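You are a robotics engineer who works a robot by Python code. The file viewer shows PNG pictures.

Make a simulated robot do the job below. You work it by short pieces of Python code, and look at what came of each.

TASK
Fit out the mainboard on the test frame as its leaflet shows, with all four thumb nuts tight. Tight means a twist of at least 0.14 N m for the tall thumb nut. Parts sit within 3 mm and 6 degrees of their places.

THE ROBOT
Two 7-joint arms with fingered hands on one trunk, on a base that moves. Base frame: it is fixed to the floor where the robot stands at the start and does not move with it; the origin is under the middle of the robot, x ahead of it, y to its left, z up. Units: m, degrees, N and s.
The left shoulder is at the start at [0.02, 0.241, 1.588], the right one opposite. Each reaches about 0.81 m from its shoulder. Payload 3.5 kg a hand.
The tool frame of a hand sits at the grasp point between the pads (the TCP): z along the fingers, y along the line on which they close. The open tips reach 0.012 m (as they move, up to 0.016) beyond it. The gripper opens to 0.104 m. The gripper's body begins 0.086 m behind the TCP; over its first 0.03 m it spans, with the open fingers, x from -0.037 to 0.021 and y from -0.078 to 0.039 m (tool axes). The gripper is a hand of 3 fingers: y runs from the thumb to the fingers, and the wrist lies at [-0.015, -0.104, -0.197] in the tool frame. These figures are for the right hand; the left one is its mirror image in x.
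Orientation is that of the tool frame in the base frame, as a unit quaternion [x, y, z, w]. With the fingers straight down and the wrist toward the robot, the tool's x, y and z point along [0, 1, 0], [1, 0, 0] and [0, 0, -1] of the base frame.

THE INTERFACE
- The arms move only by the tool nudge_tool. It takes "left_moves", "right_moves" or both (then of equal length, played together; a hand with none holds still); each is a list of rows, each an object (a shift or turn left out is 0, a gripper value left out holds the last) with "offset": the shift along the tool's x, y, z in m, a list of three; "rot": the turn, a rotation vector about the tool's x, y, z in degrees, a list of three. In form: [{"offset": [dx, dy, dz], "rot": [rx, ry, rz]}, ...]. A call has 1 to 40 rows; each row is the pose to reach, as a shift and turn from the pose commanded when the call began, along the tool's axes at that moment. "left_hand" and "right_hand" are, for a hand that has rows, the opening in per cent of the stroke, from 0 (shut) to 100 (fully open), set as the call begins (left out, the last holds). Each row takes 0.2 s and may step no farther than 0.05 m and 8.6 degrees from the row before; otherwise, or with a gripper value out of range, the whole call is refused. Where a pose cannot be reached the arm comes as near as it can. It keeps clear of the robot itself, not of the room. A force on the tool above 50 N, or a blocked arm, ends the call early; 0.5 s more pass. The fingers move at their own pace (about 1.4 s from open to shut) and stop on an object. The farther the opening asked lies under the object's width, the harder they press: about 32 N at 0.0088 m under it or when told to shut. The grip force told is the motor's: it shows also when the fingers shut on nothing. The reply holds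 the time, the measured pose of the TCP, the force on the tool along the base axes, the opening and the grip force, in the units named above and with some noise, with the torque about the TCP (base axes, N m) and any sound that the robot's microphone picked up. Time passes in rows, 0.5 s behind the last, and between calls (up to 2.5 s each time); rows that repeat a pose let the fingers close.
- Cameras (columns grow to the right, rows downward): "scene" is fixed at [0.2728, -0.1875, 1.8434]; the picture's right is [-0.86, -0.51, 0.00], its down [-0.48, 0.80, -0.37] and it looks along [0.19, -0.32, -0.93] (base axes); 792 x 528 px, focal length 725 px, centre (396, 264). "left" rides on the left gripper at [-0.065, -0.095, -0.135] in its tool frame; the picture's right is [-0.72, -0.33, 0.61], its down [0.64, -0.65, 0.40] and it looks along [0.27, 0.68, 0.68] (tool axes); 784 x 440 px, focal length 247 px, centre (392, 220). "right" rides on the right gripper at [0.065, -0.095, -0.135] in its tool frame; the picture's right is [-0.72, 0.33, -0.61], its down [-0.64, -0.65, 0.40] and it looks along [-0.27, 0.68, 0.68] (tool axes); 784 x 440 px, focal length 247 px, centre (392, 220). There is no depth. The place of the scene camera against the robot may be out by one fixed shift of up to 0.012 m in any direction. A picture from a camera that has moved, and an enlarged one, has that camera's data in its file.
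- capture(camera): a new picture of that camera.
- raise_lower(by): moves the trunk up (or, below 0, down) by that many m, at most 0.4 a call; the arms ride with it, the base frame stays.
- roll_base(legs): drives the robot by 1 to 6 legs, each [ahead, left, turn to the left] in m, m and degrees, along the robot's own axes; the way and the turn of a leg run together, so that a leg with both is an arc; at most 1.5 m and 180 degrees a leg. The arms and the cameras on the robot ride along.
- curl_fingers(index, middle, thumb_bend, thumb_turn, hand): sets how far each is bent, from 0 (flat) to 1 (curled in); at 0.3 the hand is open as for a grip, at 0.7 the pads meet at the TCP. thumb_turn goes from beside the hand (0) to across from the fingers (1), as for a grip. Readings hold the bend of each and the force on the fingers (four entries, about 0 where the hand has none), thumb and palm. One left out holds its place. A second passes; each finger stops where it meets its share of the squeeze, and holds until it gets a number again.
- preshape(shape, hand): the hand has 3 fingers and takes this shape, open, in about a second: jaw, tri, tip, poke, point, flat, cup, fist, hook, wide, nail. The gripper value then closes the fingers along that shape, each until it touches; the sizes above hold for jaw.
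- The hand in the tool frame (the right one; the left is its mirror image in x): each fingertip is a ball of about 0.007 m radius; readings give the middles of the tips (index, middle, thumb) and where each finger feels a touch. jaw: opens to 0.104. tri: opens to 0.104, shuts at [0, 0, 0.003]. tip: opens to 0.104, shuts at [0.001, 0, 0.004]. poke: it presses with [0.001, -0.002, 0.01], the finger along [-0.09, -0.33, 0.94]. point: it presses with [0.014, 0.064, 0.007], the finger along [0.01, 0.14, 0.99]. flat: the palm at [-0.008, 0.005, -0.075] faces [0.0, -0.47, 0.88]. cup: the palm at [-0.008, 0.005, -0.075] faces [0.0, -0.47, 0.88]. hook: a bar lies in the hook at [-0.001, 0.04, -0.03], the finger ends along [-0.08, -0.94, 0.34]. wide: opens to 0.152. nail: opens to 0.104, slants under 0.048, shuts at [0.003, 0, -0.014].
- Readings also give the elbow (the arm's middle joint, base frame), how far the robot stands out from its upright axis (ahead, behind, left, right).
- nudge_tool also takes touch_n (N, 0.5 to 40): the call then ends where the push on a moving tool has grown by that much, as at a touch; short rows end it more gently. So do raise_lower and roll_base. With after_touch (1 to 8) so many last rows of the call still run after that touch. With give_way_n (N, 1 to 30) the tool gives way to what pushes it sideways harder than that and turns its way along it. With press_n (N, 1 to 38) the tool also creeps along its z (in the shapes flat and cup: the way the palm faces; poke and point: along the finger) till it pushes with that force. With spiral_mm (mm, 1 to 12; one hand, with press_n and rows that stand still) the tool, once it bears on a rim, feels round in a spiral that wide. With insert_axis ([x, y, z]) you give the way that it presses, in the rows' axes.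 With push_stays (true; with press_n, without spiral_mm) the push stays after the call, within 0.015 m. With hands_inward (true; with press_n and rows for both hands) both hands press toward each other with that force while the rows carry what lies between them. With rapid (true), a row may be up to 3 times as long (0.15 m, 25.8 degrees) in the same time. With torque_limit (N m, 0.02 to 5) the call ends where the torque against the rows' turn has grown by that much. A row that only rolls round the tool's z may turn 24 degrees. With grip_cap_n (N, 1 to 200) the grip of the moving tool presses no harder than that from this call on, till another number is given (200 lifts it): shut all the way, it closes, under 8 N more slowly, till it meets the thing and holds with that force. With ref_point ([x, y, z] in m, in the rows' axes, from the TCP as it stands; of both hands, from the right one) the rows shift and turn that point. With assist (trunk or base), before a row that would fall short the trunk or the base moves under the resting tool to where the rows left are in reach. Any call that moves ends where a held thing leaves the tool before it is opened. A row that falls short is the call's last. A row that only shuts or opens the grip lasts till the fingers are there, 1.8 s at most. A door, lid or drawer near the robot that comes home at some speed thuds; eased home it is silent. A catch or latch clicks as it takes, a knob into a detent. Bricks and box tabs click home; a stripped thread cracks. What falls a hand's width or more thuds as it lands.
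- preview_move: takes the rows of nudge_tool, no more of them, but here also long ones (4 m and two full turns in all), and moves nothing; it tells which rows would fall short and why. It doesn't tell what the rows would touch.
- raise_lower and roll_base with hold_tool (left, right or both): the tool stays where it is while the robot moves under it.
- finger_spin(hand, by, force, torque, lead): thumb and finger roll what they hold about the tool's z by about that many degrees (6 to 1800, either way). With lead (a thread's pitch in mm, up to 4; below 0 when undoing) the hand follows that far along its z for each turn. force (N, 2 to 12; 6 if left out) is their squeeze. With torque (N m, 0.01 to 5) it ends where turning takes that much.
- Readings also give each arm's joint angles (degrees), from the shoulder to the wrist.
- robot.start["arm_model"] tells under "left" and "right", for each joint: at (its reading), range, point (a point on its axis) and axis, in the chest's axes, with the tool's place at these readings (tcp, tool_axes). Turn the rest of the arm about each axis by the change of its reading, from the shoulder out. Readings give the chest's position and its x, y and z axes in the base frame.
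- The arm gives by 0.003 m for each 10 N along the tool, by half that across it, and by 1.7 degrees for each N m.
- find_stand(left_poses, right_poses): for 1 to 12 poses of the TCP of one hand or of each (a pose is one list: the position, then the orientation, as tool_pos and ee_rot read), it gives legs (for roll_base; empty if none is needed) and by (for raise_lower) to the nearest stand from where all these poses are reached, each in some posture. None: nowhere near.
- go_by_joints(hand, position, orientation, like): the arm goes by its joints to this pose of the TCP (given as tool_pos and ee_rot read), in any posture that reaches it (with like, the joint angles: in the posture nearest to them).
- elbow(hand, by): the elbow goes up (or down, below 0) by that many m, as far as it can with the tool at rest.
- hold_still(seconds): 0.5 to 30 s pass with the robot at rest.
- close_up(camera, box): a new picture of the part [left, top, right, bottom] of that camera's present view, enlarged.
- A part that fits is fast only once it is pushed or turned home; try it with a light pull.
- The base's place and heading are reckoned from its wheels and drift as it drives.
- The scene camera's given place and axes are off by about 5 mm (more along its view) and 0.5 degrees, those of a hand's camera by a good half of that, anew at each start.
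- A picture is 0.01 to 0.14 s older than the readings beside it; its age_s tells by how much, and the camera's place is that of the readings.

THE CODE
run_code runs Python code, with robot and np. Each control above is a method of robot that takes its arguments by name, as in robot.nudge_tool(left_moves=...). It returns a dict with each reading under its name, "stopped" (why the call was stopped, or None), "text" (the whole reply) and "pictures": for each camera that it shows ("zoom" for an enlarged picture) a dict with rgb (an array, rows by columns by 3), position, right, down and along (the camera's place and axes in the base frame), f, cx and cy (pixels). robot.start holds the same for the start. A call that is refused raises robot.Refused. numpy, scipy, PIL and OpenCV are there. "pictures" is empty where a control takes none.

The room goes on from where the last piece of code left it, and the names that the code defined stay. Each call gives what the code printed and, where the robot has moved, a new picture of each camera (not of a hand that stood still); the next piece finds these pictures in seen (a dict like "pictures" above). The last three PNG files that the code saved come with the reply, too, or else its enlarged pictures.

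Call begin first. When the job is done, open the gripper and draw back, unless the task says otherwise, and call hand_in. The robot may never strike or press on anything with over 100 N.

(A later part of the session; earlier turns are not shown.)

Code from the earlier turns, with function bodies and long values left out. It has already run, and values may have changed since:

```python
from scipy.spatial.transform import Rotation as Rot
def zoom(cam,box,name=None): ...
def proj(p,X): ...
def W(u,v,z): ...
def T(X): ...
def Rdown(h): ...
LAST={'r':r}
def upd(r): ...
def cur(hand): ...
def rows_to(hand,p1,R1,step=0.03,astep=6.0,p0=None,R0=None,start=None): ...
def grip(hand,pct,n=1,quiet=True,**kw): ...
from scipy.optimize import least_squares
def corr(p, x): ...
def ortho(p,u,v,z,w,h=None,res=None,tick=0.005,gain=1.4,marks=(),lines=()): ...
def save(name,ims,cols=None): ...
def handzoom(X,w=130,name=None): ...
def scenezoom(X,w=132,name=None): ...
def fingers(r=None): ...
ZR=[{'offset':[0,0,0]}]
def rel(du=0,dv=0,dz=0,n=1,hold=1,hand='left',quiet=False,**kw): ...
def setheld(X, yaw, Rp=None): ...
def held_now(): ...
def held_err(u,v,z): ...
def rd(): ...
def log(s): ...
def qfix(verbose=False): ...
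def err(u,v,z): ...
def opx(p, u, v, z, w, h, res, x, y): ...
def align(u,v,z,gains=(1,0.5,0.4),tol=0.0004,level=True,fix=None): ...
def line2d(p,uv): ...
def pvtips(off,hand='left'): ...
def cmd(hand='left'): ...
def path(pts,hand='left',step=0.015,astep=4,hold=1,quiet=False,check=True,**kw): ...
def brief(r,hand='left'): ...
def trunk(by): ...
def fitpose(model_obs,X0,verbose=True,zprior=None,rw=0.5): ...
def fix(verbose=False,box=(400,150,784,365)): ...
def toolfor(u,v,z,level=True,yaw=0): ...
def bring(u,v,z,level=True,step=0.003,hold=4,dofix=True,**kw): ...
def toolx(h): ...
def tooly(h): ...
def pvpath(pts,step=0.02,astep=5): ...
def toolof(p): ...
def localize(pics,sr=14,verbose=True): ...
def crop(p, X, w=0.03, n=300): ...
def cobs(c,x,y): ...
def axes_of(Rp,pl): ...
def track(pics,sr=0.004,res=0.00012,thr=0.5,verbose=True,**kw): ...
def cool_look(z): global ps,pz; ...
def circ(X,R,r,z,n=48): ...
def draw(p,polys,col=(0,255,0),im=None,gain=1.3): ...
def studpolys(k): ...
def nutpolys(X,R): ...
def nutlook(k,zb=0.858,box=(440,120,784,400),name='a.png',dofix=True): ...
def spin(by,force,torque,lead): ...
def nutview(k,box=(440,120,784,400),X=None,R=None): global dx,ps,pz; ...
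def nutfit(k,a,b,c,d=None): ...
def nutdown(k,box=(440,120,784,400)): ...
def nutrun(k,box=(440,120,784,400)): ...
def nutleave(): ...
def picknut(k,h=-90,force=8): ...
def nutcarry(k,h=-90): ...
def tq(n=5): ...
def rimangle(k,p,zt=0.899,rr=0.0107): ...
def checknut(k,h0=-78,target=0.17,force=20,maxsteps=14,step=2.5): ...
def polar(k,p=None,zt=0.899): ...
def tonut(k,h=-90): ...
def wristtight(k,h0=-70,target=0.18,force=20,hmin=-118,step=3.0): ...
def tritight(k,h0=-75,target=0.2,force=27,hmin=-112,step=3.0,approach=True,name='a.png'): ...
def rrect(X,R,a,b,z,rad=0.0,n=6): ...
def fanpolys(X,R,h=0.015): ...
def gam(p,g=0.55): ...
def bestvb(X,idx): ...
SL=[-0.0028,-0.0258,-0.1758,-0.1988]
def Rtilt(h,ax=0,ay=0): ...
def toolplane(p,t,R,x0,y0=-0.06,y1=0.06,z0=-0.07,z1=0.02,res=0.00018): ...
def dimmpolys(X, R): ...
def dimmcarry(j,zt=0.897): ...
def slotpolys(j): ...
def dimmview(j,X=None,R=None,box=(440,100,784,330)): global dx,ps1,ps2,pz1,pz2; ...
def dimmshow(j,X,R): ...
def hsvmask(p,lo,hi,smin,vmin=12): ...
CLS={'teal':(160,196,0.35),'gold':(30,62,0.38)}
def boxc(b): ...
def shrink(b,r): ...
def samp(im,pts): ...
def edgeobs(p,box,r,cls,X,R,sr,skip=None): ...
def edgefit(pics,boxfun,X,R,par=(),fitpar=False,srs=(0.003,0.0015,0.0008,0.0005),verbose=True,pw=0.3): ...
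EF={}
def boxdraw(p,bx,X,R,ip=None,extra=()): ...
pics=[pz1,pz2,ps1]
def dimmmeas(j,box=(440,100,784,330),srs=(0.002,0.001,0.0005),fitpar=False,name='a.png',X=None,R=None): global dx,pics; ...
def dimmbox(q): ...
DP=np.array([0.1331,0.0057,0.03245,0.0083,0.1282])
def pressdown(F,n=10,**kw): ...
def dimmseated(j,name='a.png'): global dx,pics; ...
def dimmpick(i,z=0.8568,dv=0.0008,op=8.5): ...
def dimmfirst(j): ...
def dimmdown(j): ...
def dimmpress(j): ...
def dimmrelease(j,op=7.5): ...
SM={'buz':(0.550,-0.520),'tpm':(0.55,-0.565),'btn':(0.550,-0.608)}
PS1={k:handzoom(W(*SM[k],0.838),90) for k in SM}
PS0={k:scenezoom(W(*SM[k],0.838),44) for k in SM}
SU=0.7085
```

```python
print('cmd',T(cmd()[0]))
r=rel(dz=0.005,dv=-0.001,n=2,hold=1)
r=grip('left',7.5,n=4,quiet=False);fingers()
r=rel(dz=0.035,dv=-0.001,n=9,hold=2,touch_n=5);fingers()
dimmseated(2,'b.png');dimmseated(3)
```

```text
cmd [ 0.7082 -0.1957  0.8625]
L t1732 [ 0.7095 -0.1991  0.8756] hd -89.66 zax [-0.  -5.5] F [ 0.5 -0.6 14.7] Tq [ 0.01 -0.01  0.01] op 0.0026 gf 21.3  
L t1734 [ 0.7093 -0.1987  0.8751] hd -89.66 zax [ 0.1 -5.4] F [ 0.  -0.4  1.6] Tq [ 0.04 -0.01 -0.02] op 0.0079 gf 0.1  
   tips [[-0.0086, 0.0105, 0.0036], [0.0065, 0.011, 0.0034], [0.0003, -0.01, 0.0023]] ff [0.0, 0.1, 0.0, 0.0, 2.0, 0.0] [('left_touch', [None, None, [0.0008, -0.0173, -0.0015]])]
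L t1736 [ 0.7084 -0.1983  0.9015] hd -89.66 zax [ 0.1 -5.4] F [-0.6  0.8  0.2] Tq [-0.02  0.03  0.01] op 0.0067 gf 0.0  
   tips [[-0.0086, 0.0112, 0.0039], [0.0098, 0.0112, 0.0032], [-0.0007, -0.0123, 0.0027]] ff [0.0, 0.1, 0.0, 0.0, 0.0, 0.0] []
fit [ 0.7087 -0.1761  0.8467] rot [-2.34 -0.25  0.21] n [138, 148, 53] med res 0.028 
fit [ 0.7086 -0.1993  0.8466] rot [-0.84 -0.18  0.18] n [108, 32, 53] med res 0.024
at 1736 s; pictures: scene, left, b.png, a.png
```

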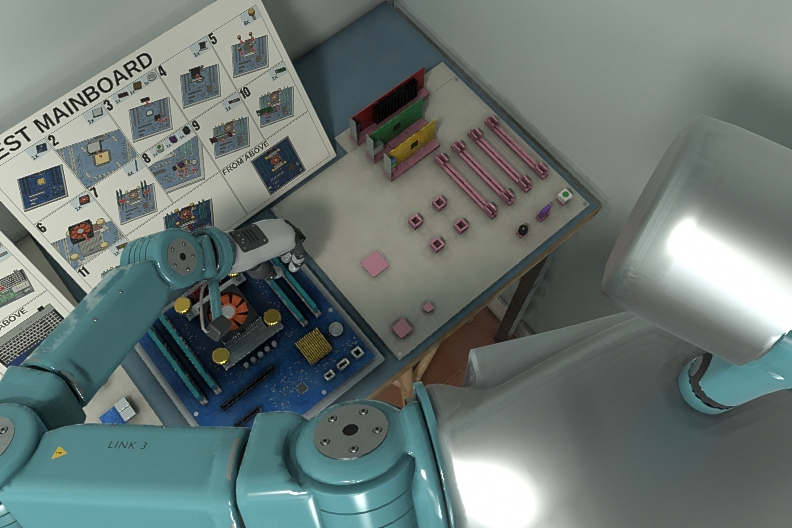

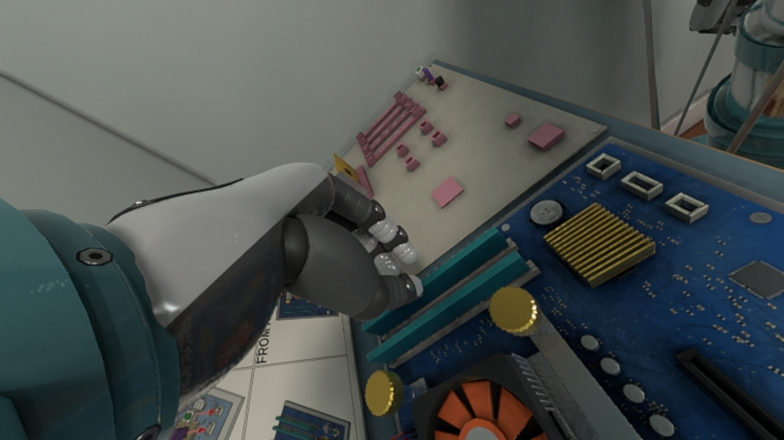

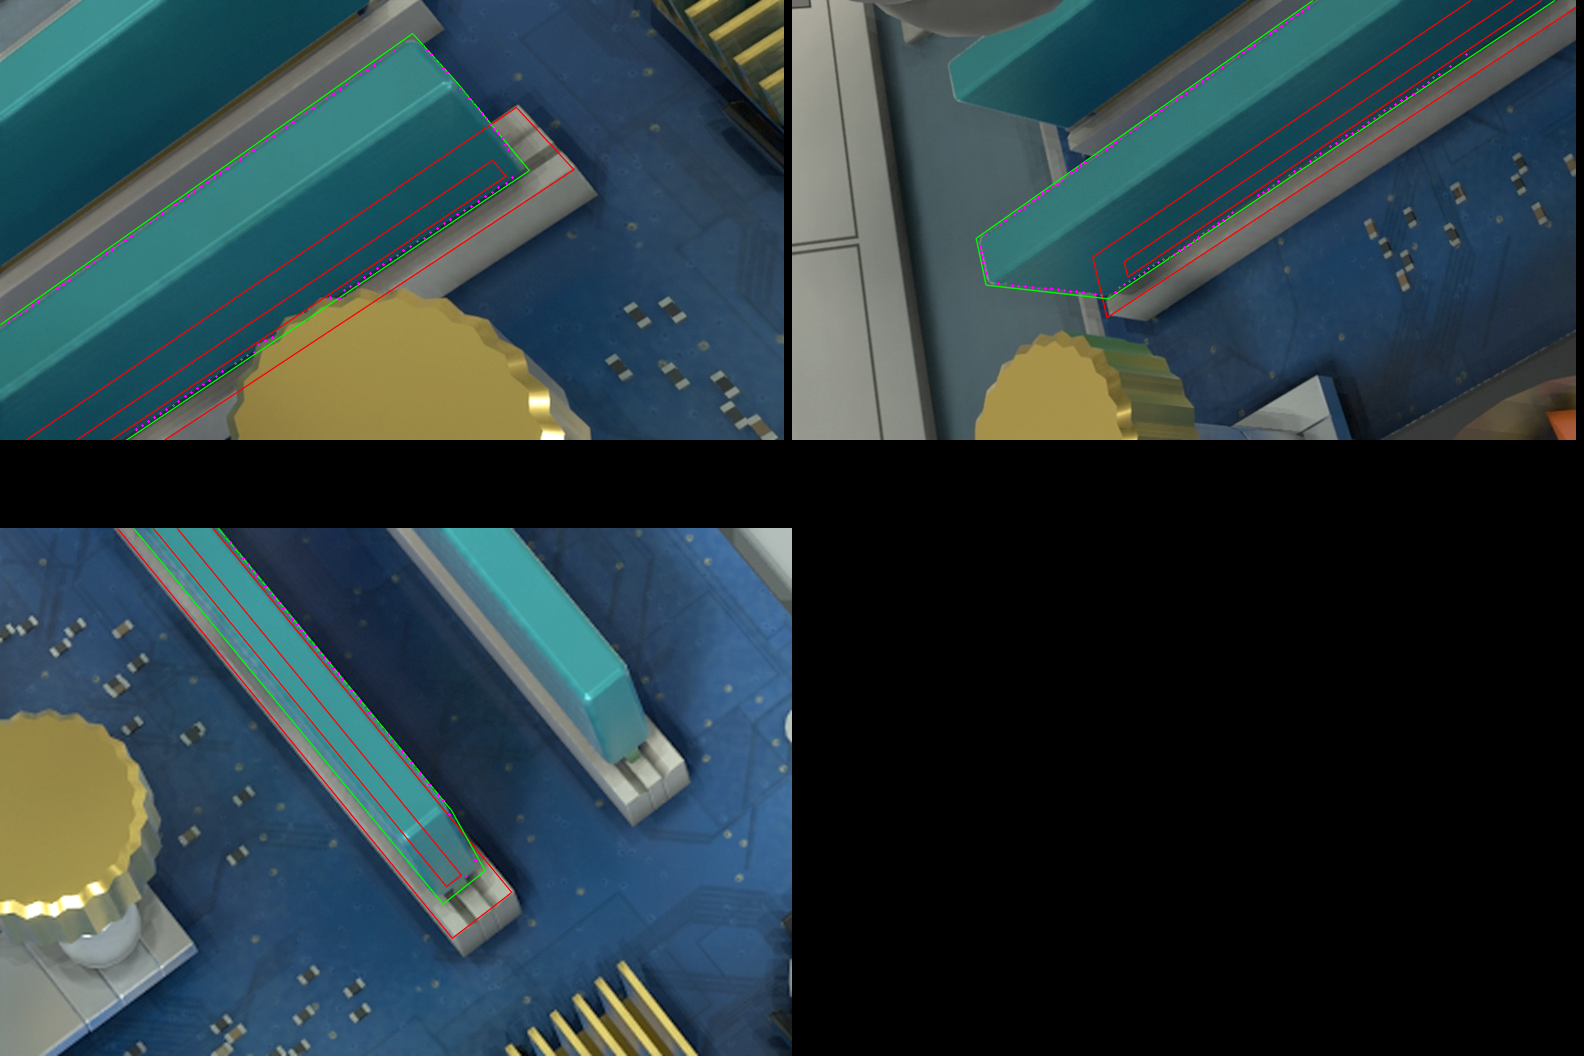

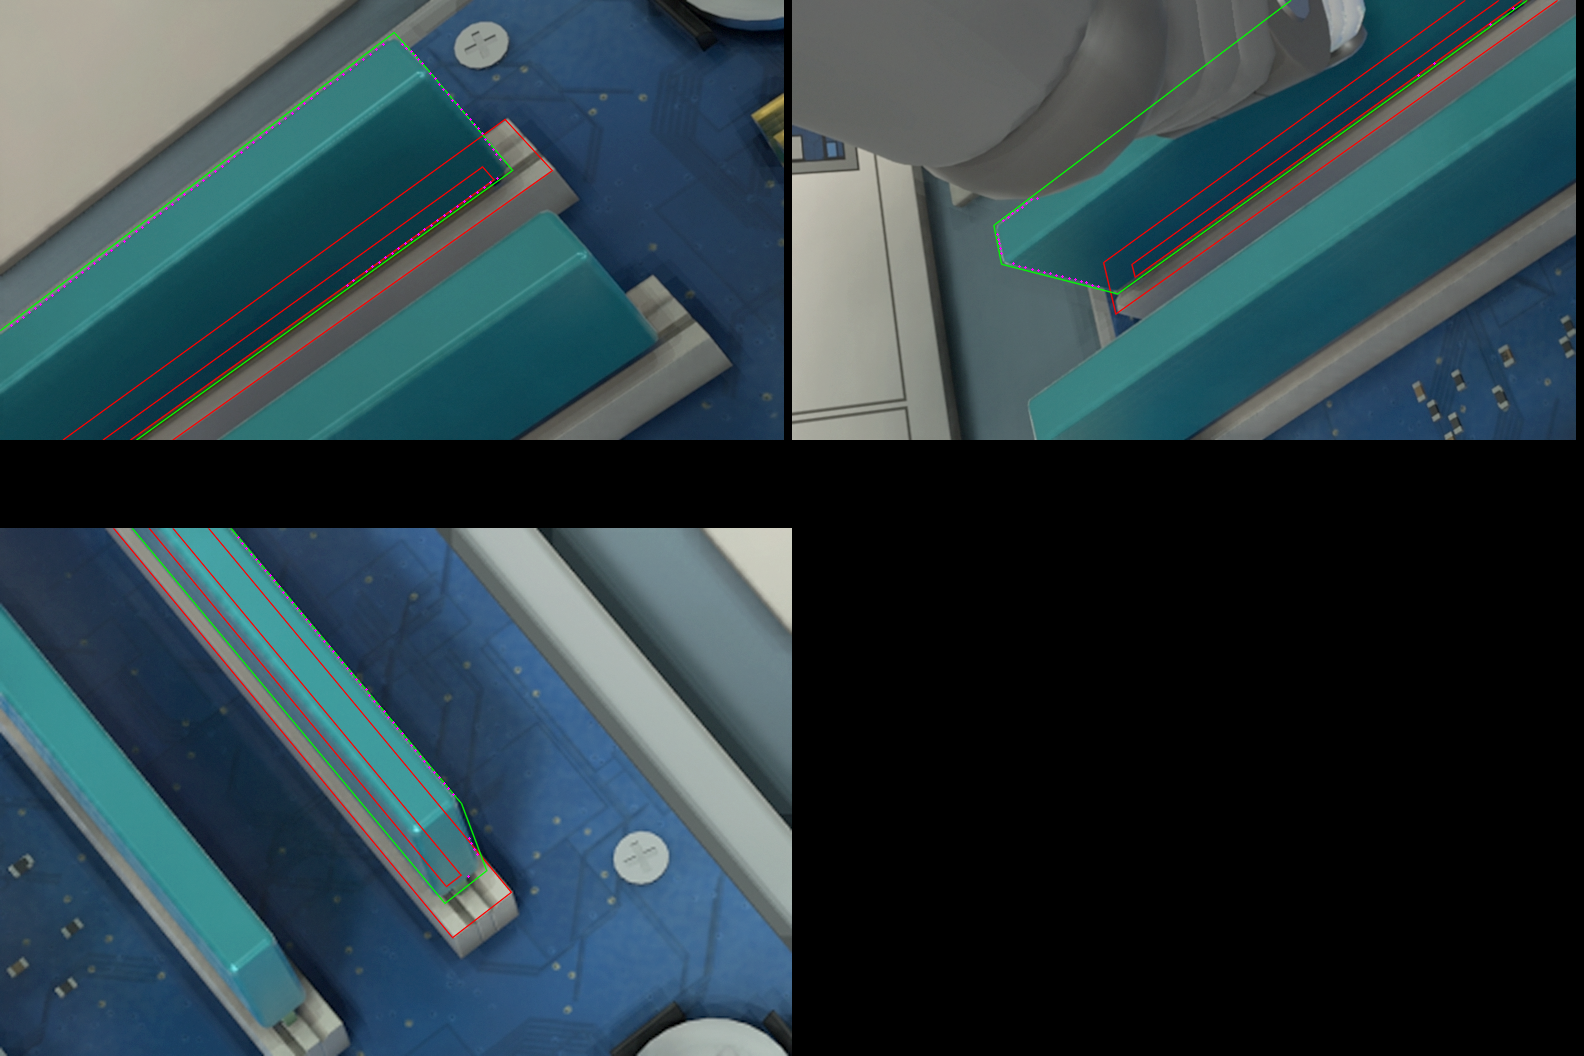

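```python
def dimmroll(j):
    dimmseated(j);X=W(SU,SL[j],0.847);X,R,_=edgefit(pics,lambda q:dimmbox(q)[:2],X,np.eye(3),DP,srs=(0.0015,0.001,0.0005),verbose=False)
    return T(Rot.from_matrix(R).as_rotvec(degrees=True))[0]
r=path([(SU,-0.188,0.91,-90,0.005)],hold=1,quiet=True)
grip('left',40,n=5);fingers()
r=path([(SU,-0.189,0.8805,-90,0.004)],hold=3,touch_n=2.5);fingers();assert not r['stopped']
for i in range(8):
    r=rel(dv=-0.001,n=1,hold=2,touch_n=3,quiet=True);ff=r['left_finger forces']
    a=dimmroll(2);print(T(LAST['true'][0]),ff)
    if a>-0.8 or ff[4]>3: break
r=rel(dv=0.003,n=1,hold=1,quiet=True)
r=rel(dz=0.03,n=6,hold=2,touch_n=4);print(dimmroll(2),dimmroll(3))
```

```text
tips [[-0.0092, 0.028, 0.0043], [0.0089, 0.0285, 0.0041], [-0.0002, -0.0276, 0.0037]] ff [0.1, 0.0, 0.1, 0.1, 0.0, 0.0] []
L t1741 [ 0.7078 -0.1888  0.8795] hd -90.09 zax [0. 0.] F [-0.7 -0.4 -0.1] Tq [ 0.03  0.02 -0.03] op 0.0389 gf 0.0  
   tips [[-0.0092, 0.028, 0.0043], [0.0089, 0.0285, 0.0041], [-0.0002, -0.0276, 0.0037]] ff [0.0, 0.1, 0.1, 0.0, 0.0, 0.0] []
fit [ 0.7087 -0.1762  0.8467] rot [-2.48 -0.31  0.22] n [125, 52, 56] med res 0.023 
[ 0.708  -0.1902  0.8812] [0.0, 0.0, 0.1, 0.1, 0.1, 0.1]
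fit [ 0.7087 -0.1761  0.8467] rot [-2.42 -0.27  0.23] n [129, 52, 55] med res 0.027 
[ 0.7089 -0.1909  0.8811] [0.0, 0.0, 0.1, 0.1, 0.0, 0.0]
fit [ 0.7087 -0.1762  0.8466] rot [-2.31 -0.27  0.23] n [136, 56, 54] med res 0.022 
[ 0.7082 -0.1918  0.8812] [0.1, 0.1, 0.1, 0.0, 0.0, 0.1]
fit [ 0.7087 -0.1761  0.8466] rot [-0.59 -0.26  0.22] n [137, 60, 54] med res 0.024 
[ 0.7087 -0.1933  0.8811] [0.0, 0.0, 0.1, 0.1, 0.1, 0.0]
L t1747 [ 0.7093 -0.19    0.9107] hd -89.98 zax [0. 0.] F [ 0.2 -0.  -0.2] Tq [-0.02 -0.01  0.02] op 0.0391 gf 0.1  
fit [ 0.7087 -0.1759  0.8465] rot [-0.3  -0.22  0.23] n [140, 72, 55] med res 0.035 
fit [ 0.7084 -0.1989  0.847 ] rot [-0.11  0.1   0.12] n [100, 26, 64] med res 0.024 
-0.30331775859105514 -0.10752573171421972
at 1747 s; pictures: scene, left, a.png
```

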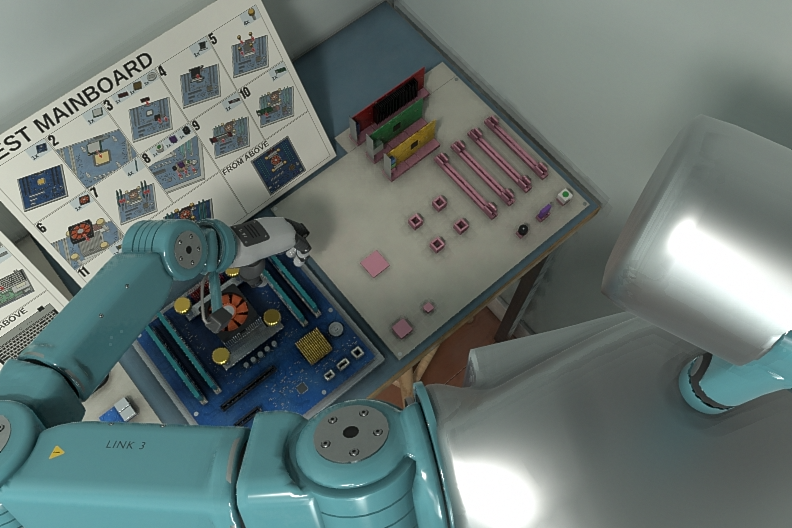

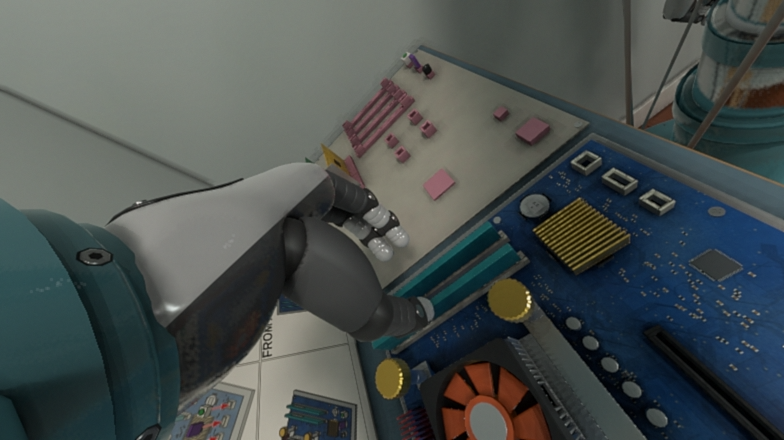

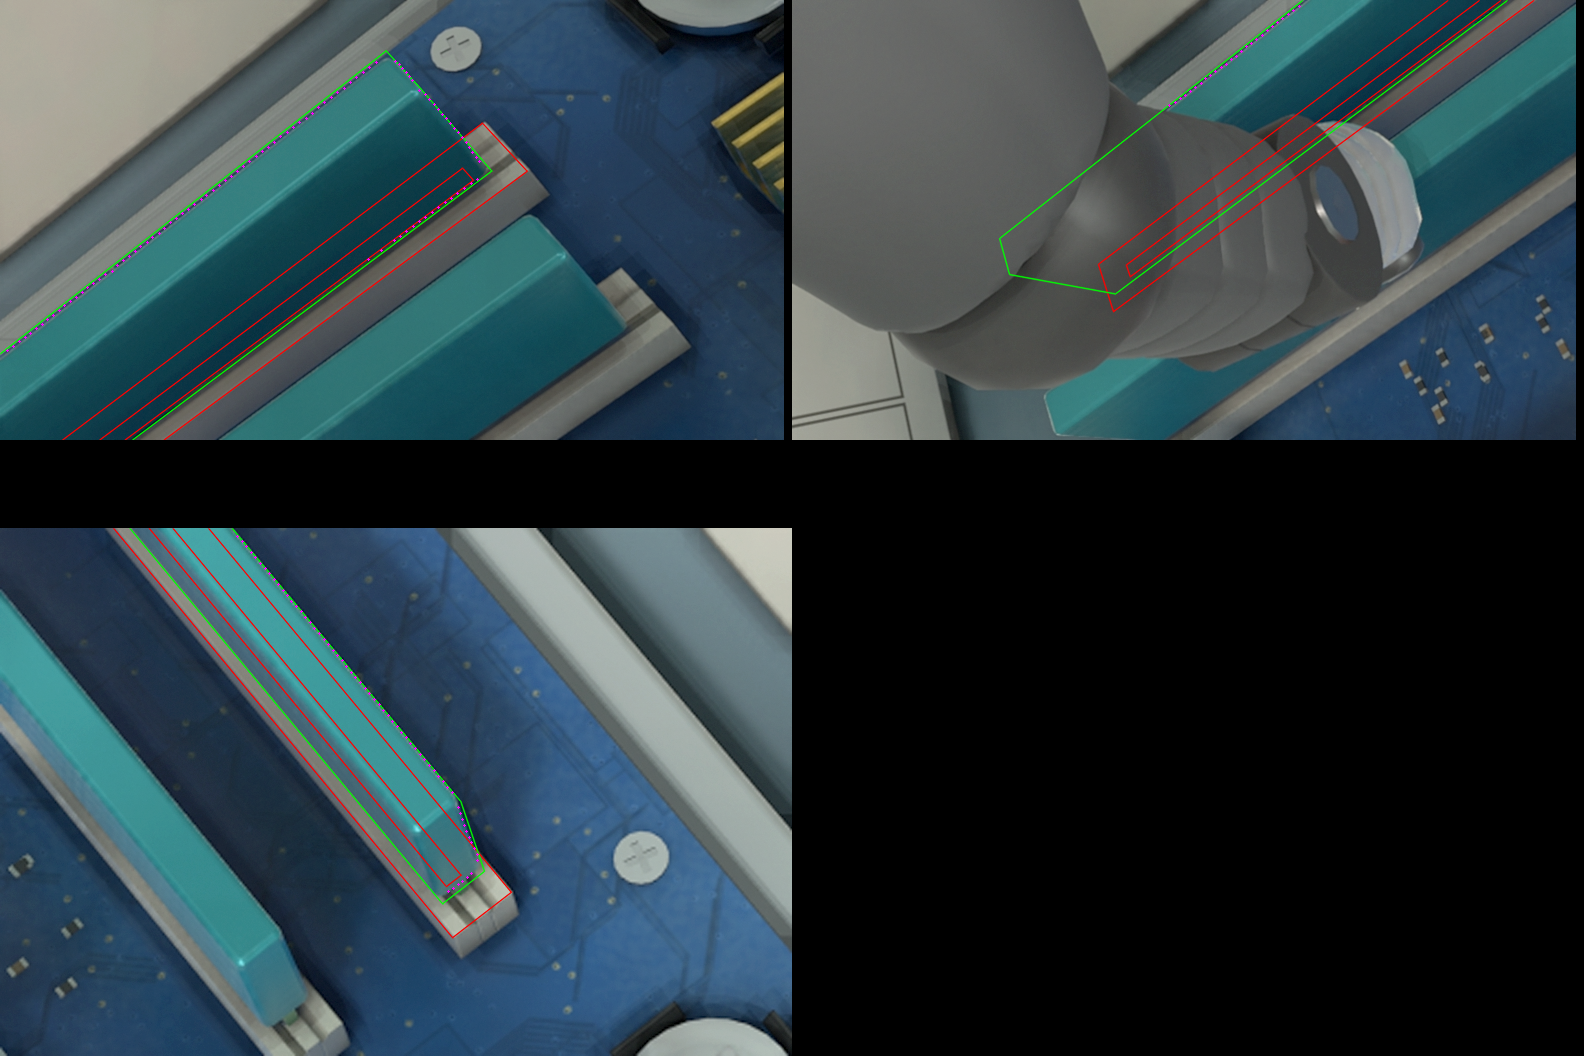

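```python
dx=fix(True,(440,100,784,330))
ph=corr(handzoom(W(0.56,-0.182,0.85),150),dx);psh=scenezoom(W(0.56,-0.182,0.85),70)
save('a.png',[ortho(gam(p,0.8),0.56,-0.182,0.852,0.075,0.03,res=0.00006,gain=1.1,tick=0.002) for p in (psh,ph)],1)
ims=[]
for k,z in (('buz',0.8435),('tpm',0.85),('btn',0.8445)):
    ims.append([ortho(gam(p,0.7),*SM[k],z,0.03,res=0.00007,gain=1.1,tick=0.002) for p in (PS0[k],PS1[k])])
save('b.png',[i[0] for i in ims]+[i[1] for i in ims],3)
pl=zoom('scene',[150,125,230,185],'c.png')
```

```text
localize n 133 res 0.015 mm true-read TCP mm [0.58 0.34 0.51] rot [ 0.01  0.08 -0.  ]
at 1747 s; pictures: scene, a.png, b.png, c.png
```

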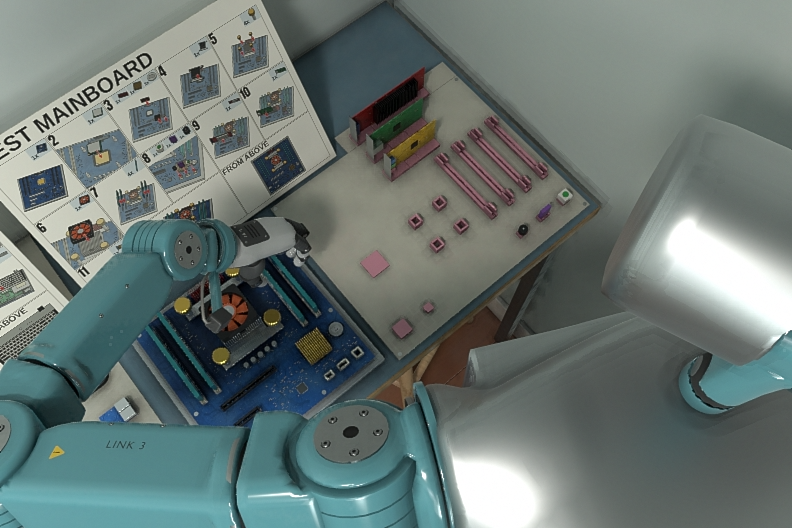

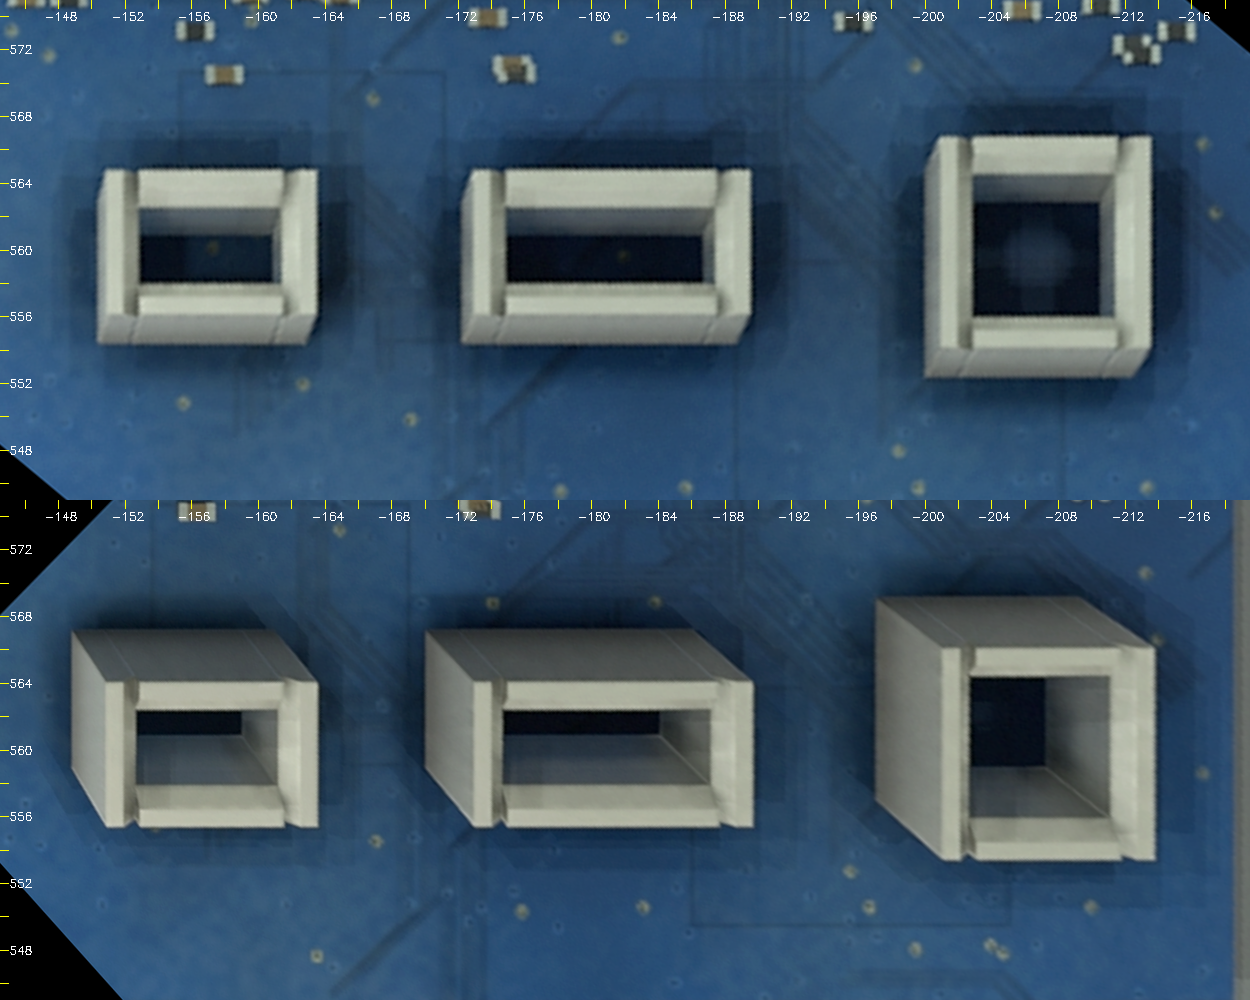

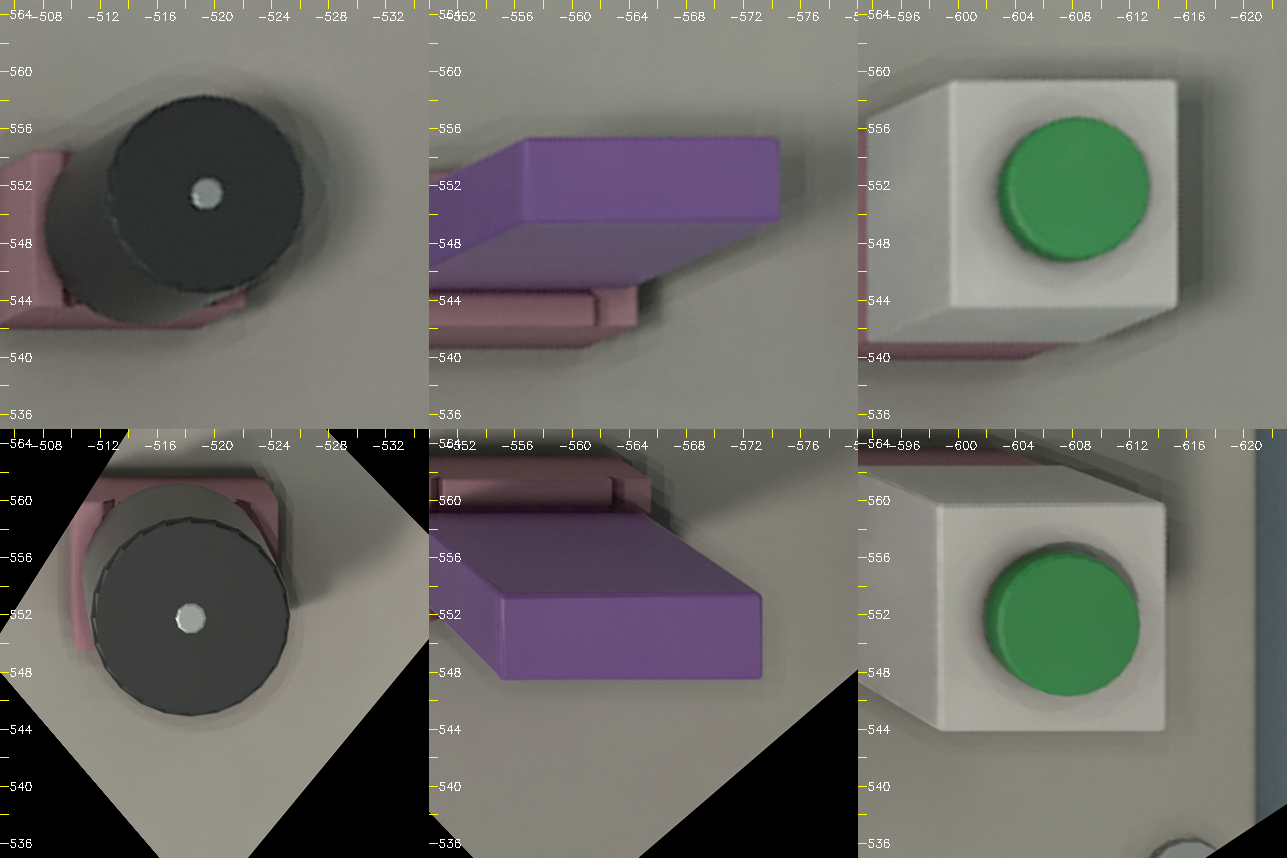

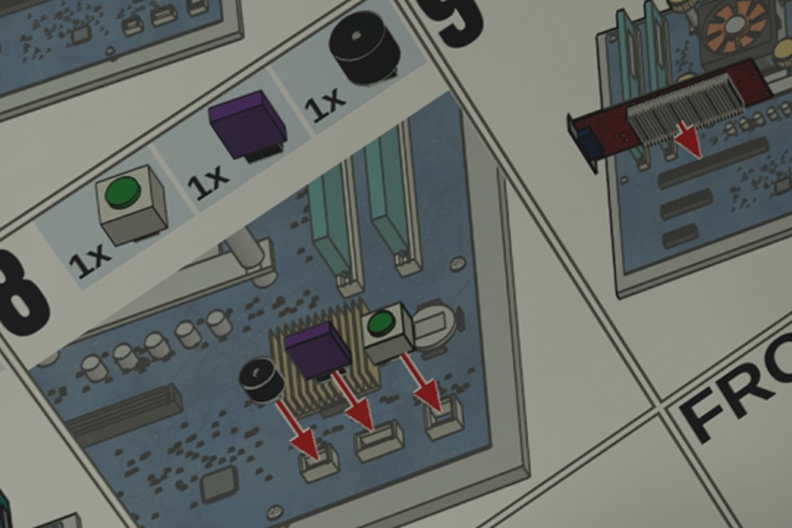

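```python
HD={'buz':(0.5602,-0.1570),'tpm':(0.5602,-0.1810),'btn':(0.5602,-0.2070)}
SM={'buz':(0.5515,-0.5192),'tpm':(0.5516,-0.5638),'btn':(0.5515,-0.6072)}
print(T(Rtilt(0,0,15)[:,2]))
for k,R in (('tpm',Rdown(-90)),('buz',Rdown(-35)),('btn',Rtilt(0,0,-15))):
    print(k,T(R[:,2]))
    for c,z in ((SM[k],0.843),(HD[k],0.862)):
        rows=rows_to('left',W(c[0],c[1],z),R,0.03,6.0);print('  ',c,robot.preview_move(left_moves=rows)['text'].split('left fingertips')[0][:400])
```

```text
[-0.      0.2588 -0.9659]
tpm [ 0.  0. -1.]
   (0.5516, -0.5638) every row is in reach

   (0.5602, -0.181) every row is in reach

buz [ 0.  0. -1.]
   (0.5515, -0.5192) every row is in reach

   (0.5602, -0.157) every row is in reach

btn [ 0.     -0.2588 -0.9659]
   (0.5515, -0.6072) every row is in reach

   (0.5602, -0.207) every row is in reach
at 1747 s; pictures: scene
```

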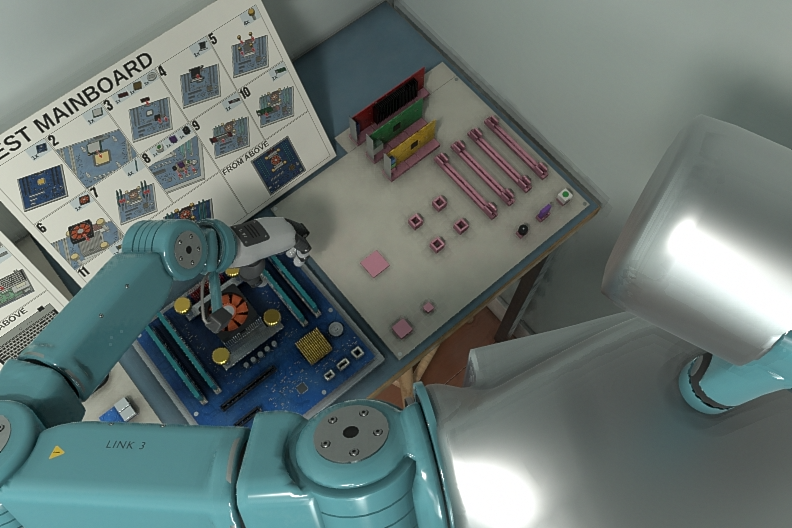

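```python
r=path([(0.69,-0.22,0.95,-90,0.012)],hold=0,quiet=True)
upd(robot.preshape(shape='tip',hand='left'));grip('left',25,n=5)
c=SM['tpm']
r=path([(0.60,-0.36,0.94,-90,0.025),(*c,0.92,-90,0.025),(*c,0.872,-90,0.008)],hold=4);fingers()
CLS['purple']=(250,305,0.2)
def tpmbox(q):
    a,b,h=q;return [(((-a/2,a/2),(-b/2,b/2),(0,h)),0.0003,'purple',None,None)]
# reference point: middle of the body's underside
TP=np.array([0.006,0.018,0.020])
X0=W(*c,0.8335)
X,R,TP1=edgefit([PS0['tpm'],PS1['tpm']][:1],tpmbox,X0,np.eye(3),TP,False,srs=(0.001,0.0005))
pz=handzoom(W(*c,0.845),70);ps=scenezoom(W(*c,0.845),44)
EF.clear();save('a.png',[boxdraw(p,tpmbox(TP),X0,np.eye(3)) for p in (pz,ps,PS0['tpm'],PS1['tpm'])],2)
```

```text
L t1757 [ 0.5516 -0.5625  0.8741] hd -90.09 zax [ 0.  -0.1] F [-0.6 -1.3 -0.2] Tq [ 0.02  0.02 -0.02] op 0.025 gf 0.0  
   tips [[0.0001, 0.0198, 0.0043], [0.0084, -0.0033, -0.0465], [0.0002, -0.0212, 0.0019]] ff [0.1, 0.0, 0.0, 0.0, 0.0, 0.0] []
fit [ 0.549  -0.5575  0.8446] rot [3.71 0.26 0.81] n [98] med res 0.044
at 1757 s; pictures: scene, left, a.png
```

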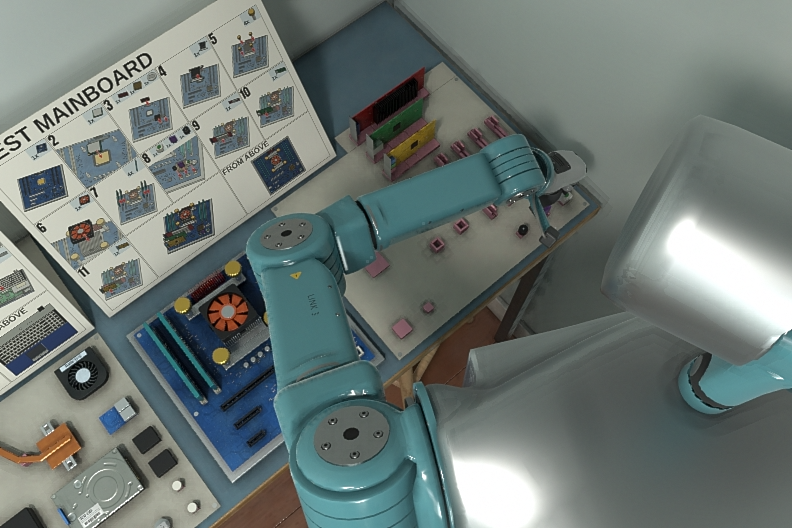

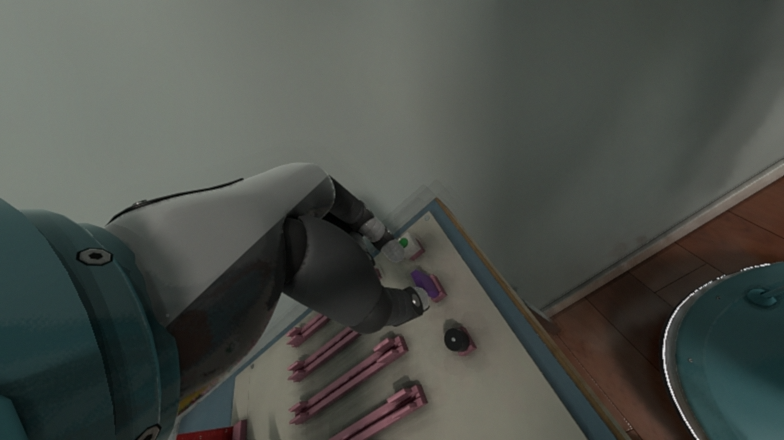

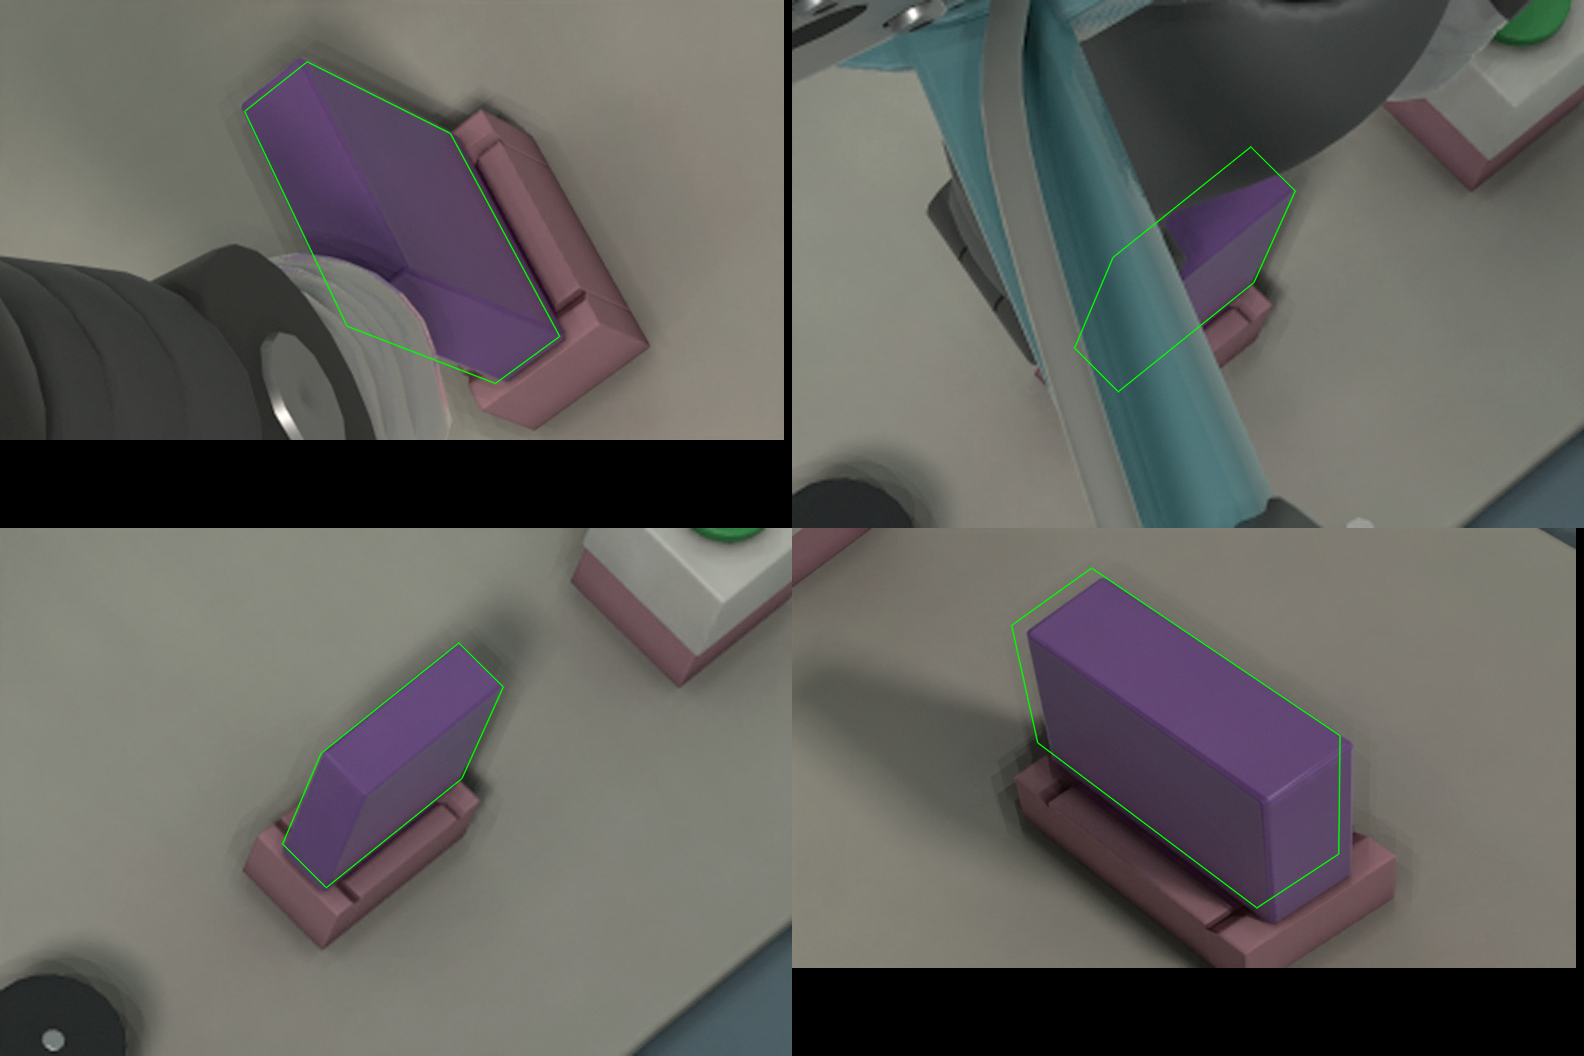

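```python
def edgefit_t(pics,bx,X,R,srs=(0.002,0.001,0.0005),zw=3.0,z0=None):
    z0=X[2] if z0 is None else z0
    for sr in srs:
        O=[]
        for j,(box,r,cls,skip,use) in enumerate(bx):
            for ip,p in enumerate(pics): O+=[(j,ip)+o for o in edgeobs(p,box,r,cls,X,R,sr,skip)]
        def f(x):
            Xn=X+x*0.001;out=[];cc={}
            for j,ip,p,a,b,q,n,mm in O:
                if (j,ip) not in cc: cc[j,ip]=proj(p,Xn+boxc(shrink(bx[j][0],bx[j][1]))@R.T)
                c=cc[j,ip];d=c[b]-c[a];nn=np.array([d[1],-d[0]])/np.linalg.norm(d);nn=nn*np.sign(nn@n)
                out.append(((q-c[a])@nn*mm-bx[j][1])*1000)
            return np.r_[out,np.full(20,(Xn[2]-z0)*1000*zw/20)]
        s=least_squares(f,np.zeros(3),loss='cauchy',f_scale=max(sr*1000/5,0.1));X=X+s.x*0.001
    EF['O']=O;return X
r=path([(c[0],c[1]-0.0003,0.8505,-90,0.003)],hold=4,touch_n=2.5);fingers();assert not r['stopped']
pz=handzoom(W(*c,0.845),70)
Xa=edgefit_t([pz],tpmbox(TP),X0,np.eye(3));tt,_=toolof(pz)
print('part - TCP (mm)',np.round(T(Xa-tt)*1000,2))
save('a.png',boxdraw(pz,tpmbox(TP),Xa,np.eye(3),0))
```

```text
L t1760 [ 0.5511 -0.5639  0.8504] hd -90.09 zax [0. 0.] F [-0.9 -0.6 -0.8] Tq [ 0.01  0.   -0.01] op 0.025 gf 0.0  
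   tips [[0.0001, 0.0198, 0.0043], [0.0084, -0.0033, -0.0465], [0.0002, -0.0212, 0.0019]] ff [0.0, 0.0, 0.0, 0.0, 0.0, 0.1] []
part - TCP (mm) [  1.51  -1.51 -19.28]
at 1760 s; pictures: scene, left, a.png
```

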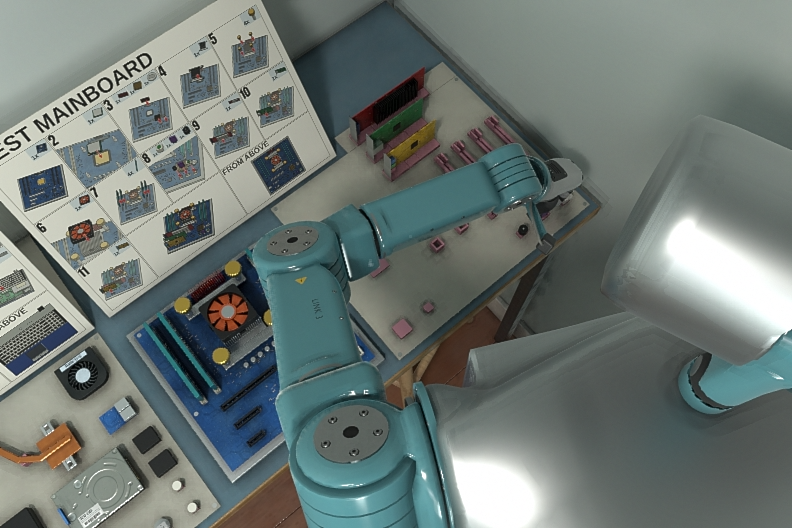

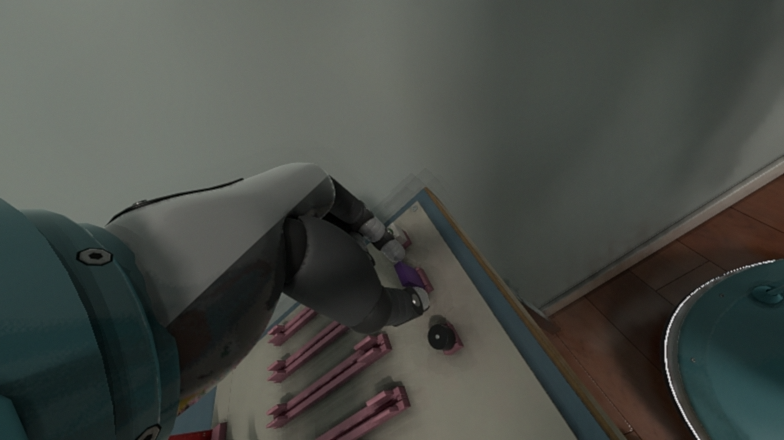

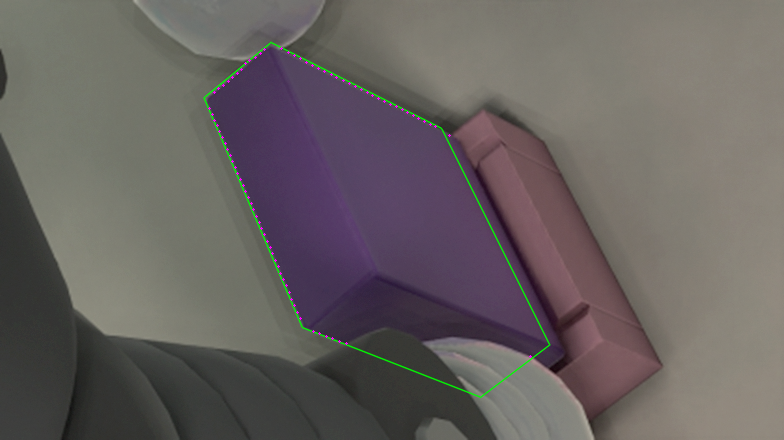

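```python
r=rel(du=0.0004,n=1,hold=2,quiet=True)
r=upd(robot.nudge_tool(left_moves=ZR*7,left_hand=0,grip_cap_n=9));brief(r);fingers()
r=rel(dz=0.005,n=4,hold=1,touch_n=5);fingers()
r=rel(dz=0.018,n=6,hold=2,touch_n=5);fingers()
t,_=cur('left');pz=handzoom(t-[0,0,0.012],70);EF.clear();save('a.png',boxdraw(pz,tpmbox(TP),t-[0,0,0.017],np.eye(3),0))
```

```text
L t1762 [ 0.5512 -0.5639  0.8505] hd -89.98 zax [0. 0.] F [-0.3 -0.5 -0.1] Tq [-0.02  0.    0.  ] op 0.0152 gf 9.4  
   tips [[-0.001, 0.0131, 0.0036], [0.0084, -0.003, -0.0584], [-0.0009, -0.0146, 0.0029]] ff [7.9, 0.0, 0.0, 0.0, 7.9, 0.0] [('left_touch', [[-0.0014, 0.0086, 0.0051], None, [-0.0009, -0.0089, 0.0029]])]
L t1764 [ 0.5511 -0.5633  0.856 ] hd -89.98 zax [ 0.  -0.1] F [0.1 0.1 0. ] Tq [-0.03 -0.02  0.  ] op 0.0152 gf 8.7  
   tips [[-0.001, 0.0131, 0.0036], [0.0084, -0.003, -0.0584], [-0.0009, -0.0146, 0.0029]] ff [7.9, 0.0, 0.1, 0.0, 7.9, 0.0] [('left_touch', [[-0.001, 0.0092, 0.0034], None, [-0.0007, -0.0091, 0.0028]])]
L t1766 [ 0.5512 -0.5633  0.8747] hd -89.98 zax [ 0.  -0.1] F [-0.2  1.  -0.2] Tq [-0.02  0.03 -0.01] op 0.0152 gf 9.0  
   tips [[-0.001, 0.0131, 0.0036], [0.0084, -0.003, -0.0584], [-0.0009, -0.0146, 0.0029]] ff [7.9, 0.0, 0.0, 0.0, 8.0, 0.0] [('left_touch', [[-0.0009, 0.0091, 0.0038], None, [-0.0006, -0.0094, 0.0034]])]
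at 1766 s; pictures: scene, left, a.png
```

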